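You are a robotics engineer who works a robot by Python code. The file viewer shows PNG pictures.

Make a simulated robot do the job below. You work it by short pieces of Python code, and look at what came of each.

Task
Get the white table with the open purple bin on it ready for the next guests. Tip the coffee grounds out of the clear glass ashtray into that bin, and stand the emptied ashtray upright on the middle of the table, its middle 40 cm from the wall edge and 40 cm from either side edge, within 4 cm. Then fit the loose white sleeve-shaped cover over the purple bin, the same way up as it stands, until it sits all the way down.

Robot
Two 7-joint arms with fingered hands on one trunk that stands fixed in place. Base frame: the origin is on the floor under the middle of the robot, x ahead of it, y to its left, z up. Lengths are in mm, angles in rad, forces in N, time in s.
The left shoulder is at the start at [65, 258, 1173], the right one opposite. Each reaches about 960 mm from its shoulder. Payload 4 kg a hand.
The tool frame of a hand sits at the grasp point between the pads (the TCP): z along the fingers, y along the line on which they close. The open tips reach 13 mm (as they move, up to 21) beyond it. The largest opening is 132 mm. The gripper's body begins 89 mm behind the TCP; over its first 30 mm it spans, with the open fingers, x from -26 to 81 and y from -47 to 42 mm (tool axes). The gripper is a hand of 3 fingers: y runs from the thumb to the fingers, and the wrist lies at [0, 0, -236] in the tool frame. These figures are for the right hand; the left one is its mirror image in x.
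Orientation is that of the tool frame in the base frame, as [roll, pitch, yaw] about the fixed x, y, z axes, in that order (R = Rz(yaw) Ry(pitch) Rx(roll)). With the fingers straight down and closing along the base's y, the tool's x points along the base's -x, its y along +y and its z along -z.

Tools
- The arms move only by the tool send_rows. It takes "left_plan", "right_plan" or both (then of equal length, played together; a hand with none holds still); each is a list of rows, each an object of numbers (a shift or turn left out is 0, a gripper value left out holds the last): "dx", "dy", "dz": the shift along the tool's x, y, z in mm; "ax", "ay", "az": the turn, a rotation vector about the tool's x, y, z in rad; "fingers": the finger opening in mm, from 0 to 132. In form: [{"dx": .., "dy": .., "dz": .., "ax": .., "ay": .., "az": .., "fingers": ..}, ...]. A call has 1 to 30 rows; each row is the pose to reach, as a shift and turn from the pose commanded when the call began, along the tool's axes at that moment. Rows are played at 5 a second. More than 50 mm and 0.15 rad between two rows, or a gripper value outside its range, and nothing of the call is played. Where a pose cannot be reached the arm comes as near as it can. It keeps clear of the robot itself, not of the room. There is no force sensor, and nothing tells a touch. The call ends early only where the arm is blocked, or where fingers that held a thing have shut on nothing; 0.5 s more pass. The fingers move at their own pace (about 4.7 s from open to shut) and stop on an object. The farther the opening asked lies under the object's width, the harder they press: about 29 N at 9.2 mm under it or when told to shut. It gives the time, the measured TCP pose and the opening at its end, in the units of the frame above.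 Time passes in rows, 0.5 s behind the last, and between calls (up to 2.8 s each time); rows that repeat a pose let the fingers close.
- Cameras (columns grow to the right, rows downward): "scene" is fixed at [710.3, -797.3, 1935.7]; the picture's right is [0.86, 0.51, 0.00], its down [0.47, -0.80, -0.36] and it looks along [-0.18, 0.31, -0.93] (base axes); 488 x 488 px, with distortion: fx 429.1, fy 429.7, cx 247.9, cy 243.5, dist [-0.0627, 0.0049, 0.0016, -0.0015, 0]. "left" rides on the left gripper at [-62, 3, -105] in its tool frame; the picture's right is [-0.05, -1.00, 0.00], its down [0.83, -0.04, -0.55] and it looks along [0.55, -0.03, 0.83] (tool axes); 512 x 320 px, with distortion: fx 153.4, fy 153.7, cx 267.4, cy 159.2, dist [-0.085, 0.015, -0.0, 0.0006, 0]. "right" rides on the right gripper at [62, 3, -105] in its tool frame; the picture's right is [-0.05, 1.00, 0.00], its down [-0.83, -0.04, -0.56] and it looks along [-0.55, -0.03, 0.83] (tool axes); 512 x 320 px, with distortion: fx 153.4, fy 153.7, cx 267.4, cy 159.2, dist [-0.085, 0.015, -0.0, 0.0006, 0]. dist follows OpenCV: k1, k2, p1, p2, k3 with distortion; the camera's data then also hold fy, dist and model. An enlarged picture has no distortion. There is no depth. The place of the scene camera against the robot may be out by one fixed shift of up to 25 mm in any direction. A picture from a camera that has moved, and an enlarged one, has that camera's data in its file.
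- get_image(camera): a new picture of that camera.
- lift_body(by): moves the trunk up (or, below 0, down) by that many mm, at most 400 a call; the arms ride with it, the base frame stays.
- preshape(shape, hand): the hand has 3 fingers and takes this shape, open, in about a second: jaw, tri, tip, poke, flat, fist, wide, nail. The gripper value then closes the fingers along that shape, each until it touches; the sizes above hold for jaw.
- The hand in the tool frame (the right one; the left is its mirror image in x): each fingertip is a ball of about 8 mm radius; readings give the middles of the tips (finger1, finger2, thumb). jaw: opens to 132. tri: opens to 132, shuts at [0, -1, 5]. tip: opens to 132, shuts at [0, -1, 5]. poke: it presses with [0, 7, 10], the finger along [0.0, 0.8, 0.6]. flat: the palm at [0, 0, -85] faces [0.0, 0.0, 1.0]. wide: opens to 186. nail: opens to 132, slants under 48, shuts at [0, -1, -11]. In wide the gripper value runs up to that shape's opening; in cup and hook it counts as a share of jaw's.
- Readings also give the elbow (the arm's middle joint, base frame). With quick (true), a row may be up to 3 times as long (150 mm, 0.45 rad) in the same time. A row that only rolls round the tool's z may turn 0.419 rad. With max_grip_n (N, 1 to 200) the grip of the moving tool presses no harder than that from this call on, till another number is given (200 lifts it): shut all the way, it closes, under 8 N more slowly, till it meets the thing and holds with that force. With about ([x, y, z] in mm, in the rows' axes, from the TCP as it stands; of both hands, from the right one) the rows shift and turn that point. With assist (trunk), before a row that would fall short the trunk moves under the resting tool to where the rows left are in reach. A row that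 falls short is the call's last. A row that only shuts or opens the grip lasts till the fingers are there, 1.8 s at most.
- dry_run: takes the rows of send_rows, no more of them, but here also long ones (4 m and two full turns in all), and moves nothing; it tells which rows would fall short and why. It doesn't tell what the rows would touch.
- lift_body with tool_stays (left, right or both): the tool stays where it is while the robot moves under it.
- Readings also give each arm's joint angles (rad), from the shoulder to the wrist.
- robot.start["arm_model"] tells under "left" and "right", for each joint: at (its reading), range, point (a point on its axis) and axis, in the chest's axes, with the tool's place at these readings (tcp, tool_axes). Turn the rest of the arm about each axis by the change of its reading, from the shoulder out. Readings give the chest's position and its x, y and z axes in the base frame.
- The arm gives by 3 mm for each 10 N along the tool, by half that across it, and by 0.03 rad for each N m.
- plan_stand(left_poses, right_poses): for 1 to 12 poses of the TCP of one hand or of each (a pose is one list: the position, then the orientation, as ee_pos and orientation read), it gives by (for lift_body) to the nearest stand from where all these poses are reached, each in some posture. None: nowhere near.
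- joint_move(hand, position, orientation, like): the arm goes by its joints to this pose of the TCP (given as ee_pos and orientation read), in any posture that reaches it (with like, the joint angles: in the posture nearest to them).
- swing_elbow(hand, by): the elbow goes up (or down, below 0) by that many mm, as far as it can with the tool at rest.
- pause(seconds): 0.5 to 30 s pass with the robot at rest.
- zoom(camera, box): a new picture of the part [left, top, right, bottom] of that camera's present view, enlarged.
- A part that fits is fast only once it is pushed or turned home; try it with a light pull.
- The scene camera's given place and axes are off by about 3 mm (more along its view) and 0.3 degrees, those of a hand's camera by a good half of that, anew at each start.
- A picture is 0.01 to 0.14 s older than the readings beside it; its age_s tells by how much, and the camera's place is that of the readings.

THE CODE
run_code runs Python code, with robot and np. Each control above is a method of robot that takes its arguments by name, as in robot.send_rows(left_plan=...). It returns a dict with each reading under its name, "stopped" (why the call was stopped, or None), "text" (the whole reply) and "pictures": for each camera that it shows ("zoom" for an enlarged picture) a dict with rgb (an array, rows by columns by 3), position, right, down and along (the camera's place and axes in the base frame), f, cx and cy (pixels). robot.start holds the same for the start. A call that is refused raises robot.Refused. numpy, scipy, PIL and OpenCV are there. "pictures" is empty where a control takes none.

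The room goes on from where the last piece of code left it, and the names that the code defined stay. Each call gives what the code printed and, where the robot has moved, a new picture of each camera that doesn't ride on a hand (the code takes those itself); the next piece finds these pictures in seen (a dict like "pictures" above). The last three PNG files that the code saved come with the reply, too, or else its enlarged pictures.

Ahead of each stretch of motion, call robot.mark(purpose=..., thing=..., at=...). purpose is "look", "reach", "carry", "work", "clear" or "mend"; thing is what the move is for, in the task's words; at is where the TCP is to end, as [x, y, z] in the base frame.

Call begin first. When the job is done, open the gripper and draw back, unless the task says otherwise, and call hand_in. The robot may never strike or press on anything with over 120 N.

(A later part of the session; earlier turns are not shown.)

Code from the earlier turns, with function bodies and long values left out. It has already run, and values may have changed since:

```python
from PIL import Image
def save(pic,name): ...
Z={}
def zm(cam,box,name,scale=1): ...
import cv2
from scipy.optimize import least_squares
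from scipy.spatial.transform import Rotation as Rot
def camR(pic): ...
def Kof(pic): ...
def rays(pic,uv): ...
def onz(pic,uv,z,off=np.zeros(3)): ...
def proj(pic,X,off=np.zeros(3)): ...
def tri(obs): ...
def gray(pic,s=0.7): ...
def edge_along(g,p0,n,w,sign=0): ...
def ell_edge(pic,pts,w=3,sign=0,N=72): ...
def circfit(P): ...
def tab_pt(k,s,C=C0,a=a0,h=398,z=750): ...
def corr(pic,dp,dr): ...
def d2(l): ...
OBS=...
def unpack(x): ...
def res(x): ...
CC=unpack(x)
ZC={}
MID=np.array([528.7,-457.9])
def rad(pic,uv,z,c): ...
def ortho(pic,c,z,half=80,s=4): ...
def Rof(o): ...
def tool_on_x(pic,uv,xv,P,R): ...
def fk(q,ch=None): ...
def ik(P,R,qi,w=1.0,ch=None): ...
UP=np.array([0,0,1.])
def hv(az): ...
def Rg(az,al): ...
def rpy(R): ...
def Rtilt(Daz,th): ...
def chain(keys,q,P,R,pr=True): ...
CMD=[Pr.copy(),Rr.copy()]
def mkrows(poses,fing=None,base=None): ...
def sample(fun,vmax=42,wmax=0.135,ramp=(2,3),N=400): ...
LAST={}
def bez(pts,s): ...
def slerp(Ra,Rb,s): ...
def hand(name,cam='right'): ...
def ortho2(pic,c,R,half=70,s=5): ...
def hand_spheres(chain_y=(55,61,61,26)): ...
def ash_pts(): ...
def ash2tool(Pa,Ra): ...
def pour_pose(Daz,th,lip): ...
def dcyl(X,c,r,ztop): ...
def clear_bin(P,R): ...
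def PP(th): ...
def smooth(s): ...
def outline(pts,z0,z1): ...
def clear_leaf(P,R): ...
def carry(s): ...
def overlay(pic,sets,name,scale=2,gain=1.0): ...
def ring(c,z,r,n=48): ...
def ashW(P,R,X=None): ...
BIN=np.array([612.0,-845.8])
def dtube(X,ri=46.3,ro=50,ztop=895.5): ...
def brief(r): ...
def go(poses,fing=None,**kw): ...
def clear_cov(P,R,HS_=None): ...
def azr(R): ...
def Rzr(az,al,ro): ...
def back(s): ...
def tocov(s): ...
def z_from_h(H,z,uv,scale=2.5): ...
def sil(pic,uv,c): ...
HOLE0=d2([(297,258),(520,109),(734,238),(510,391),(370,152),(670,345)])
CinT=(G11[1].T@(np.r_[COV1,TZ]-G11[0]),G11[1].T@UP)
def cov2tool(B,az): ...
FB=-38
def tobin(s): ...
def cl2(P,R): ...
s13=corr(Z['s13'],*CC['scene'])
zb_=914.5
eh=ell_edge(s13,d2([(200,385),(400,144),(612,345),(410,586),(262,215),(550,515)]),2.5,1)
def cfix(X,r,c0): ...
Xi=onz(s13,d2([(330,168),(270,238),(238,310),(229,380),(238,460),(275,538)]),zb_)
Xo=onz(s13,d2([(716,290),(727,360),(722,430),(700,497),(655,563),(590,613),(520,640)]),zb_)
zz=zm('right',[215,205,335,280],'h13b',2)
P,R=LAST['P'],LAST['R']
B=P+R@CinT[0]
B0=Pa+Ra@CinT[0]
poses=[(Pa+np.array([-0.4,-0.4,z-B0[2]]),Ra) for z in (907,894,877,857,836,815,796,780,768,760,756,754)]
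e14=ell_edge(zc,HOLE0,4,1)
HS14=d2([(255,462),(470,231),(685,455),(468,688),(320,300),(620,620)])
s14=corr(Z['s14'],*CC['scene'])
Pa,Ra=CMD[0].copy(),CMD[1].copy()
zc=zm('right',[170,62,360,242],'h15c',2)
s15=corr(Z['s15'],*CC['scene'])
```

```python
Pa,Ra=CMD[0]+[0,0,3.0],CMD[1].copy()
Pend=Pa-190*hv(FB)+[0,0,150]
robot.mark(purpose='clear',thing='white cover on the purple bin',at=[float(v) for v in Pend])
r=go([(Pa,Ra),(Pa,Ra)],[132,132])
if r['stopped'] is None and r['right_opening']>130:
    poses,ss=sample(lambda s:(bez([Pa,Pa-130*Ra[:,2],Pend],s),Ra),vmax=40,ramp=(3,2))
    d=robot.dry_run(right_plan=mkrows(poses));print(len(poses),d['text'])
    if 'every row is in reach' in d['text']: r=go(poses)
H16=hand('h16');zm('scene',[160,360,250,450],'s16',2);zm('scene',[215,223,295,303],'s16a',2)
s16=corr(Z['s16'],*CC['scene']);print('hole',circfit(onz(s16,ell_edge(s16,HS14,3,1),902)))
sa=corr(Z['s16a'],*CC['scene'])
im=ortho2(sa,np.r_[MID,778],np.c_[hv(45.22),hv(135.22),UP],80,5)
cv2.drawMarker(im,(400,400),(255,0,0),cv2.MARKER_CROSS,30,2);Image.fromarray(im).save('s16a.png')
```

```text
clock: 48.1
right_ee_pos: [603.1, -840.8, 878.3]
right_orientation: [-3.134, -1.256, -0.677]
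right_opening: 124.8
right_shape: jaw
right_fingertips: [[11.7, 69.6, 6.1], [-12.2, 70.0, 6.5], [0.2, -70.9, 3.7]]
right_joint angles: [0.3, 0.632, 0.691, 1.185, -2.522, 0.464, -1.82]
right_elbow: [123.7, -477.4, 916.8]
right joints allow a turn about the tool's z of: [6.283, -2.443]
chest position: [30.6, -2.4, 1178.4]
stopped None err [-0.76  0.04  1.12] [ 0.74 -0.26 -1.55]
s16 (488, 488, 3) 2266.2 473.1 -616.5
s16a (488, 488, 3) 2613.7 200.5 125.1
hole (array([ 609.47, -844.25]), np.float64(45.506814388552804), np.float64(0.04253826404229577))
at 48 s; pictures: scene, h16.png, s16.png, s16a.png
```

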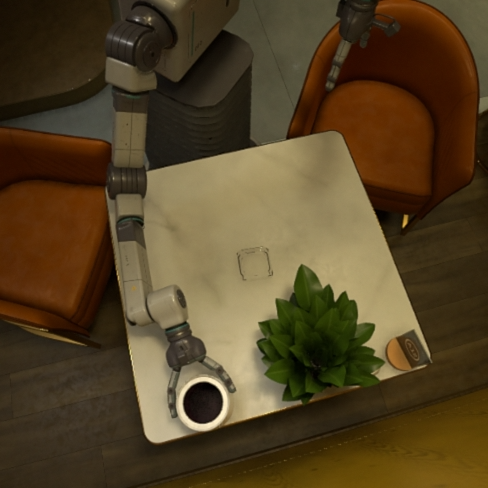

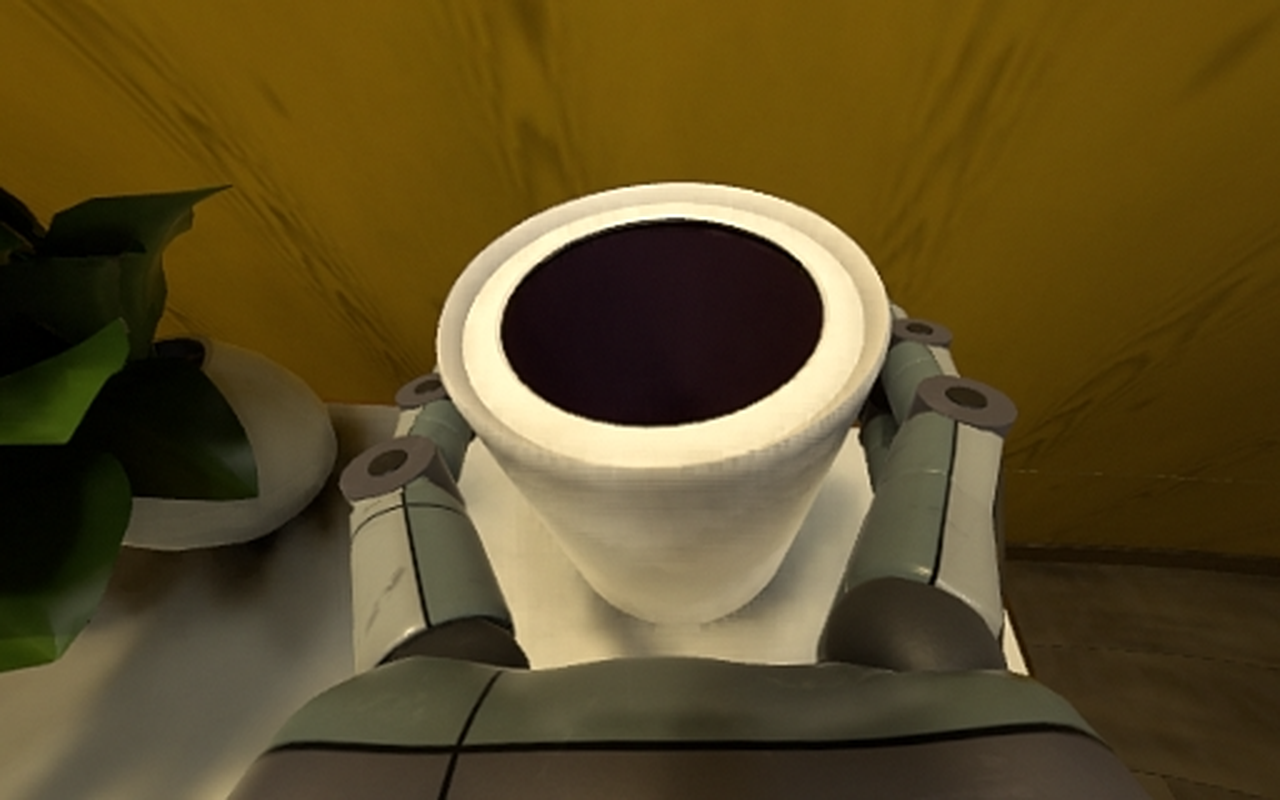

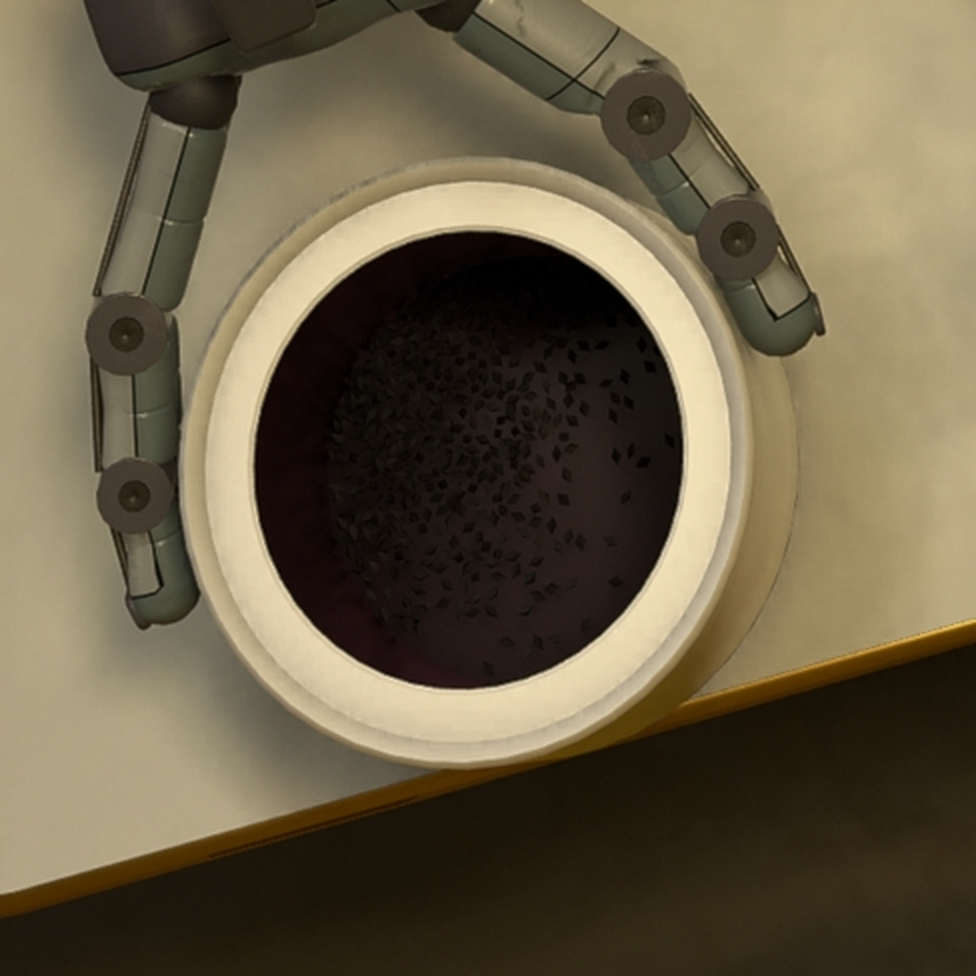

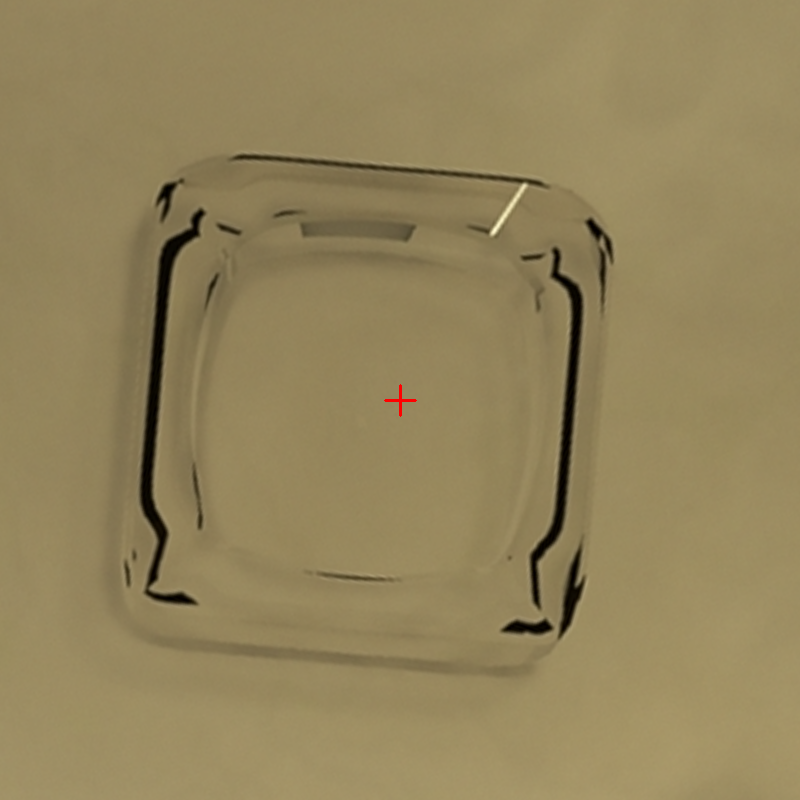

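```python
Pa,Ra=CMD[0].copy(),CMD[1].copy()
poses,ss=sample(lambda s:(bez([Pa,Pa-130*Ra[:,2],Pend],s),Ra),vmax=40,ramp=(5,2))
d=robot.dry_run(right_plan=mkrows(poses));print(len(poses),d['text'])
if 'every row is in reach' in d['text']: r=go(poses,132)
H17=hand('h17');zm('scene',[160,360,250,450],'s17',2);zm('scene',[95,115,440,460],'s17t',3)
s17=corr(Z['s17'],*CC['scene']);print('hole',circfit(onz(s17,ell_edge(s17,HS14,3,1),902)))
```

```text
10 every row is in reach
right fingertips at the last pose, as now bent (base frame): [[417.0, -787.0, 1037.0], [411.0, -783.0, 1014.0], [503.0, -669.0, 1026.0]]
clock: 50.7
right_ee_pos: [453.3, -724.5, 1027.4]
right_orientation: [-3.132, -1.256, -0.679]
right_opening: 132.2
right_shape: jaw
right_fingertips: [[12.2, 73.6, 5.9], [-12.1, 73.6, 6.0], [0.4, -75.0, 4.1]]
right_joint angles: [-0.035, 0.417, 1.07, 2.077, -2.567, 1.026, -1.621]
right_elbow: [19.6, -421.8, 874.2]
right joints allow a turn about the tool's z of: [5.585, -2.443]
chest position: [30.9, -2.6, 1178.4]
stopped None err [-0.84 -0.63  0.22] [ 1.22 -0.65 -1.65]
s17 (488, 488, 3) 2266.2 473.1 -616.5
s17t (488, 488, 3) 591.4 214.8 181.2
hole (array([ 609.47, -844.25]), np.float64(45.506814388552804), np.float64(0.04253826404229577))
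at 51 s; pictures: scene, h17.png, s17.png, s17t.png
```

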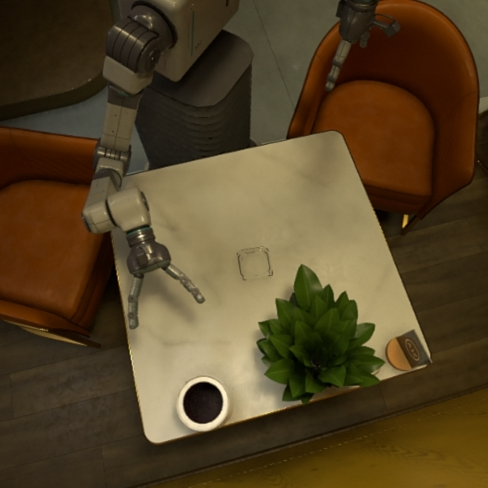

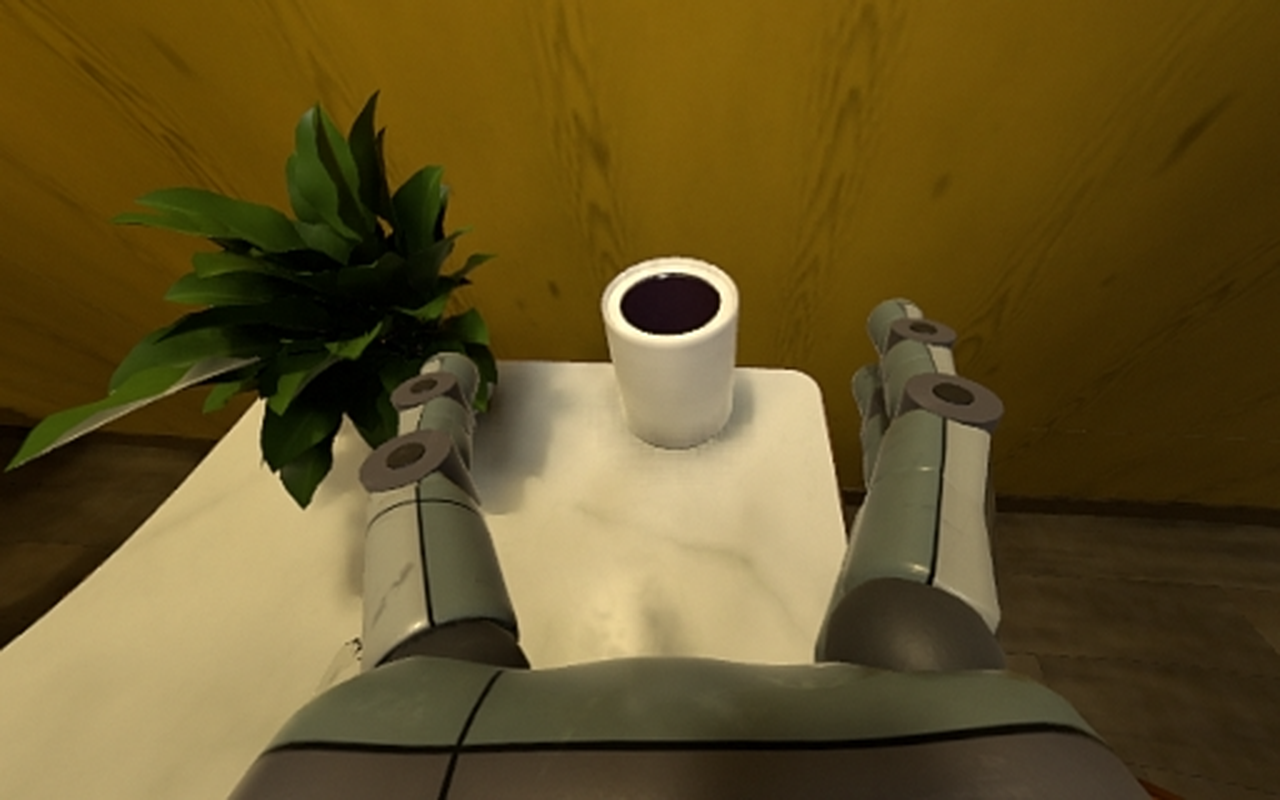

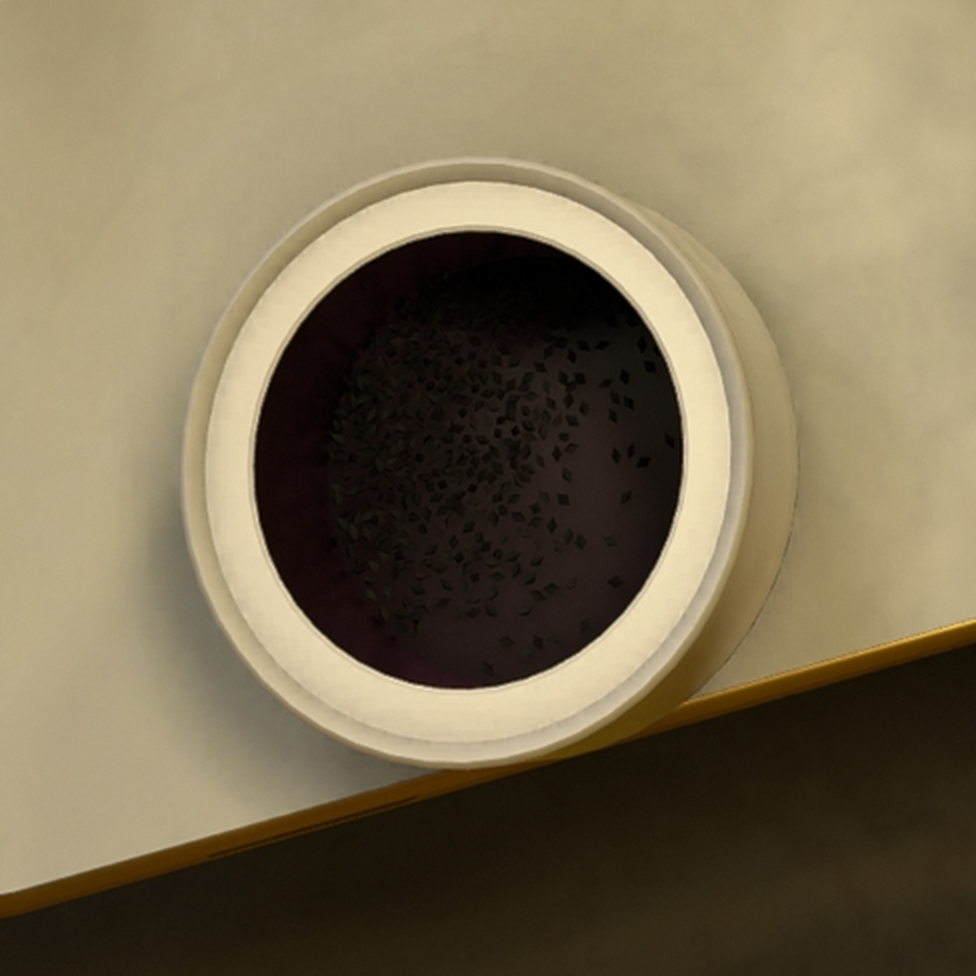

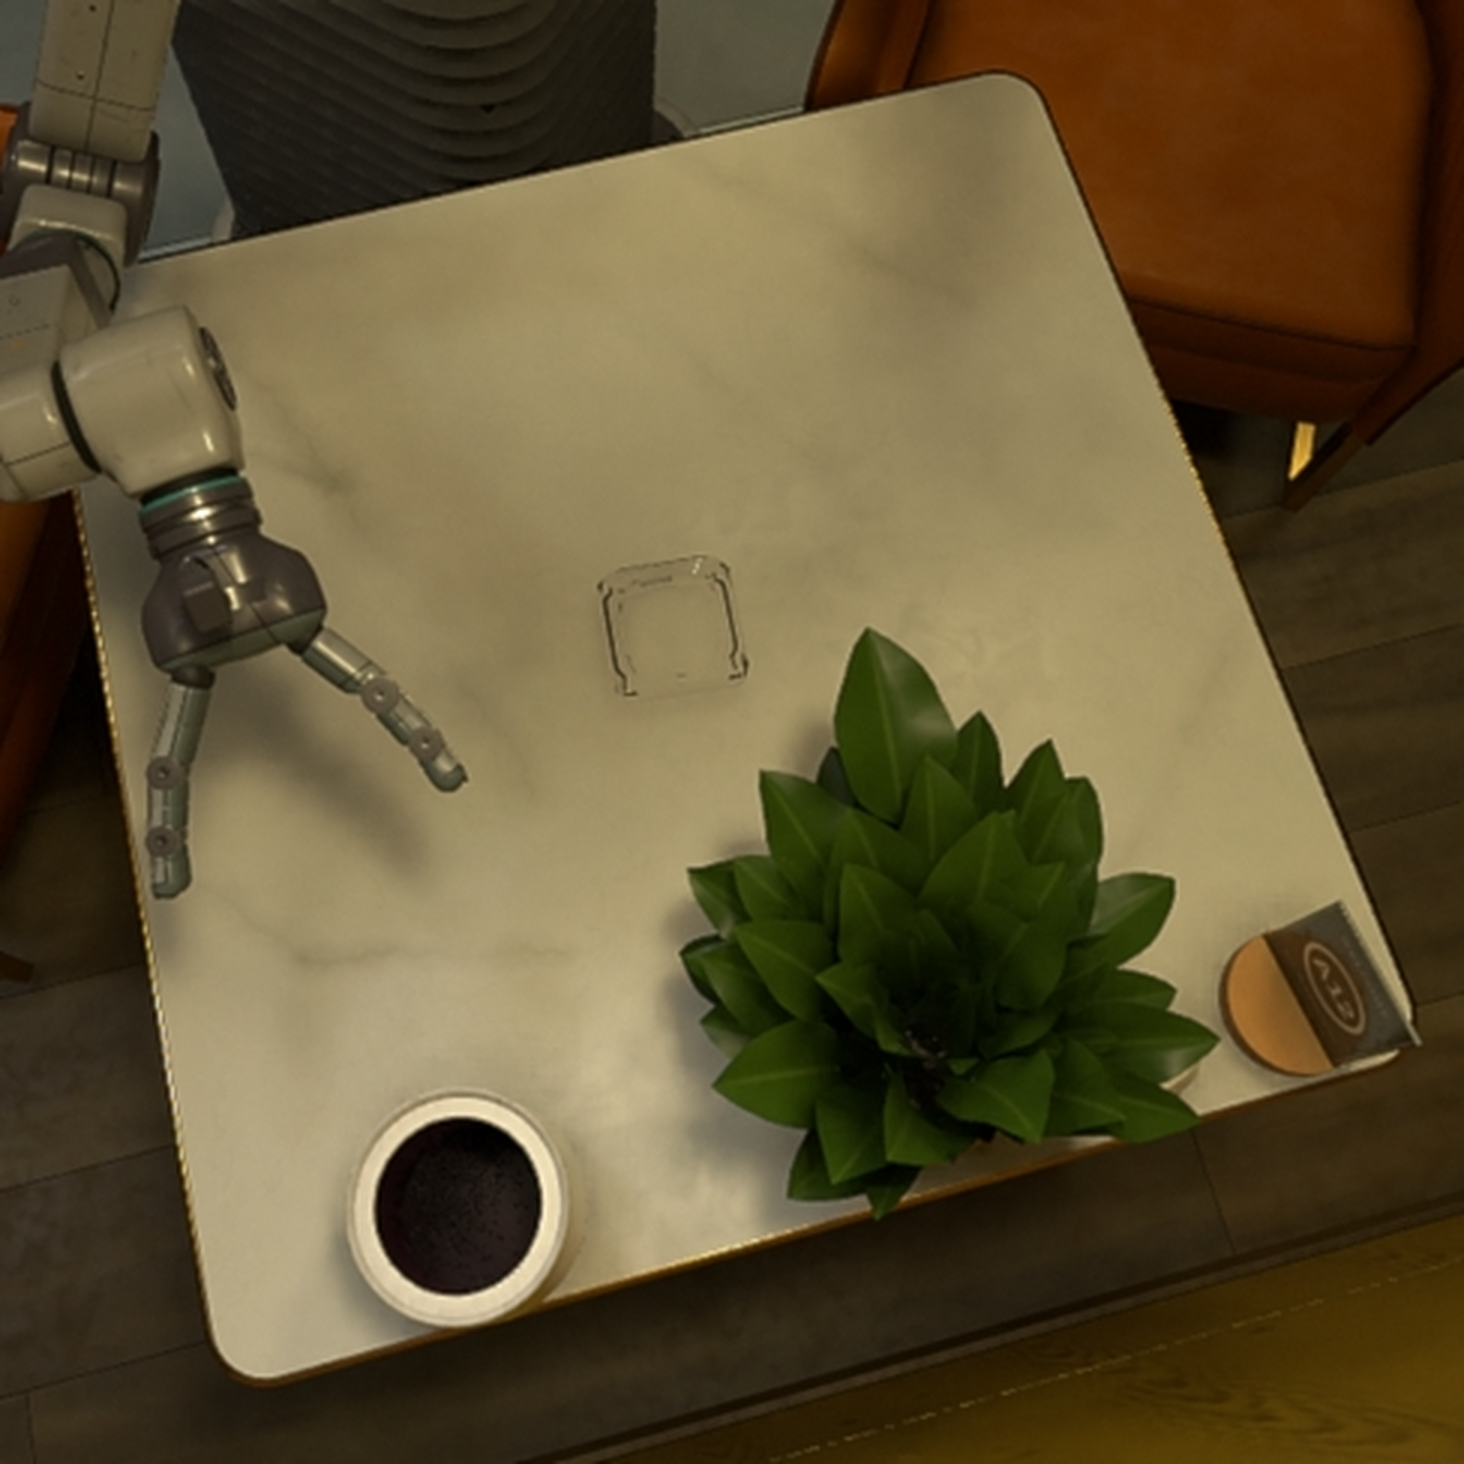

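Request:
hand_in()

```text
Handed in.
```

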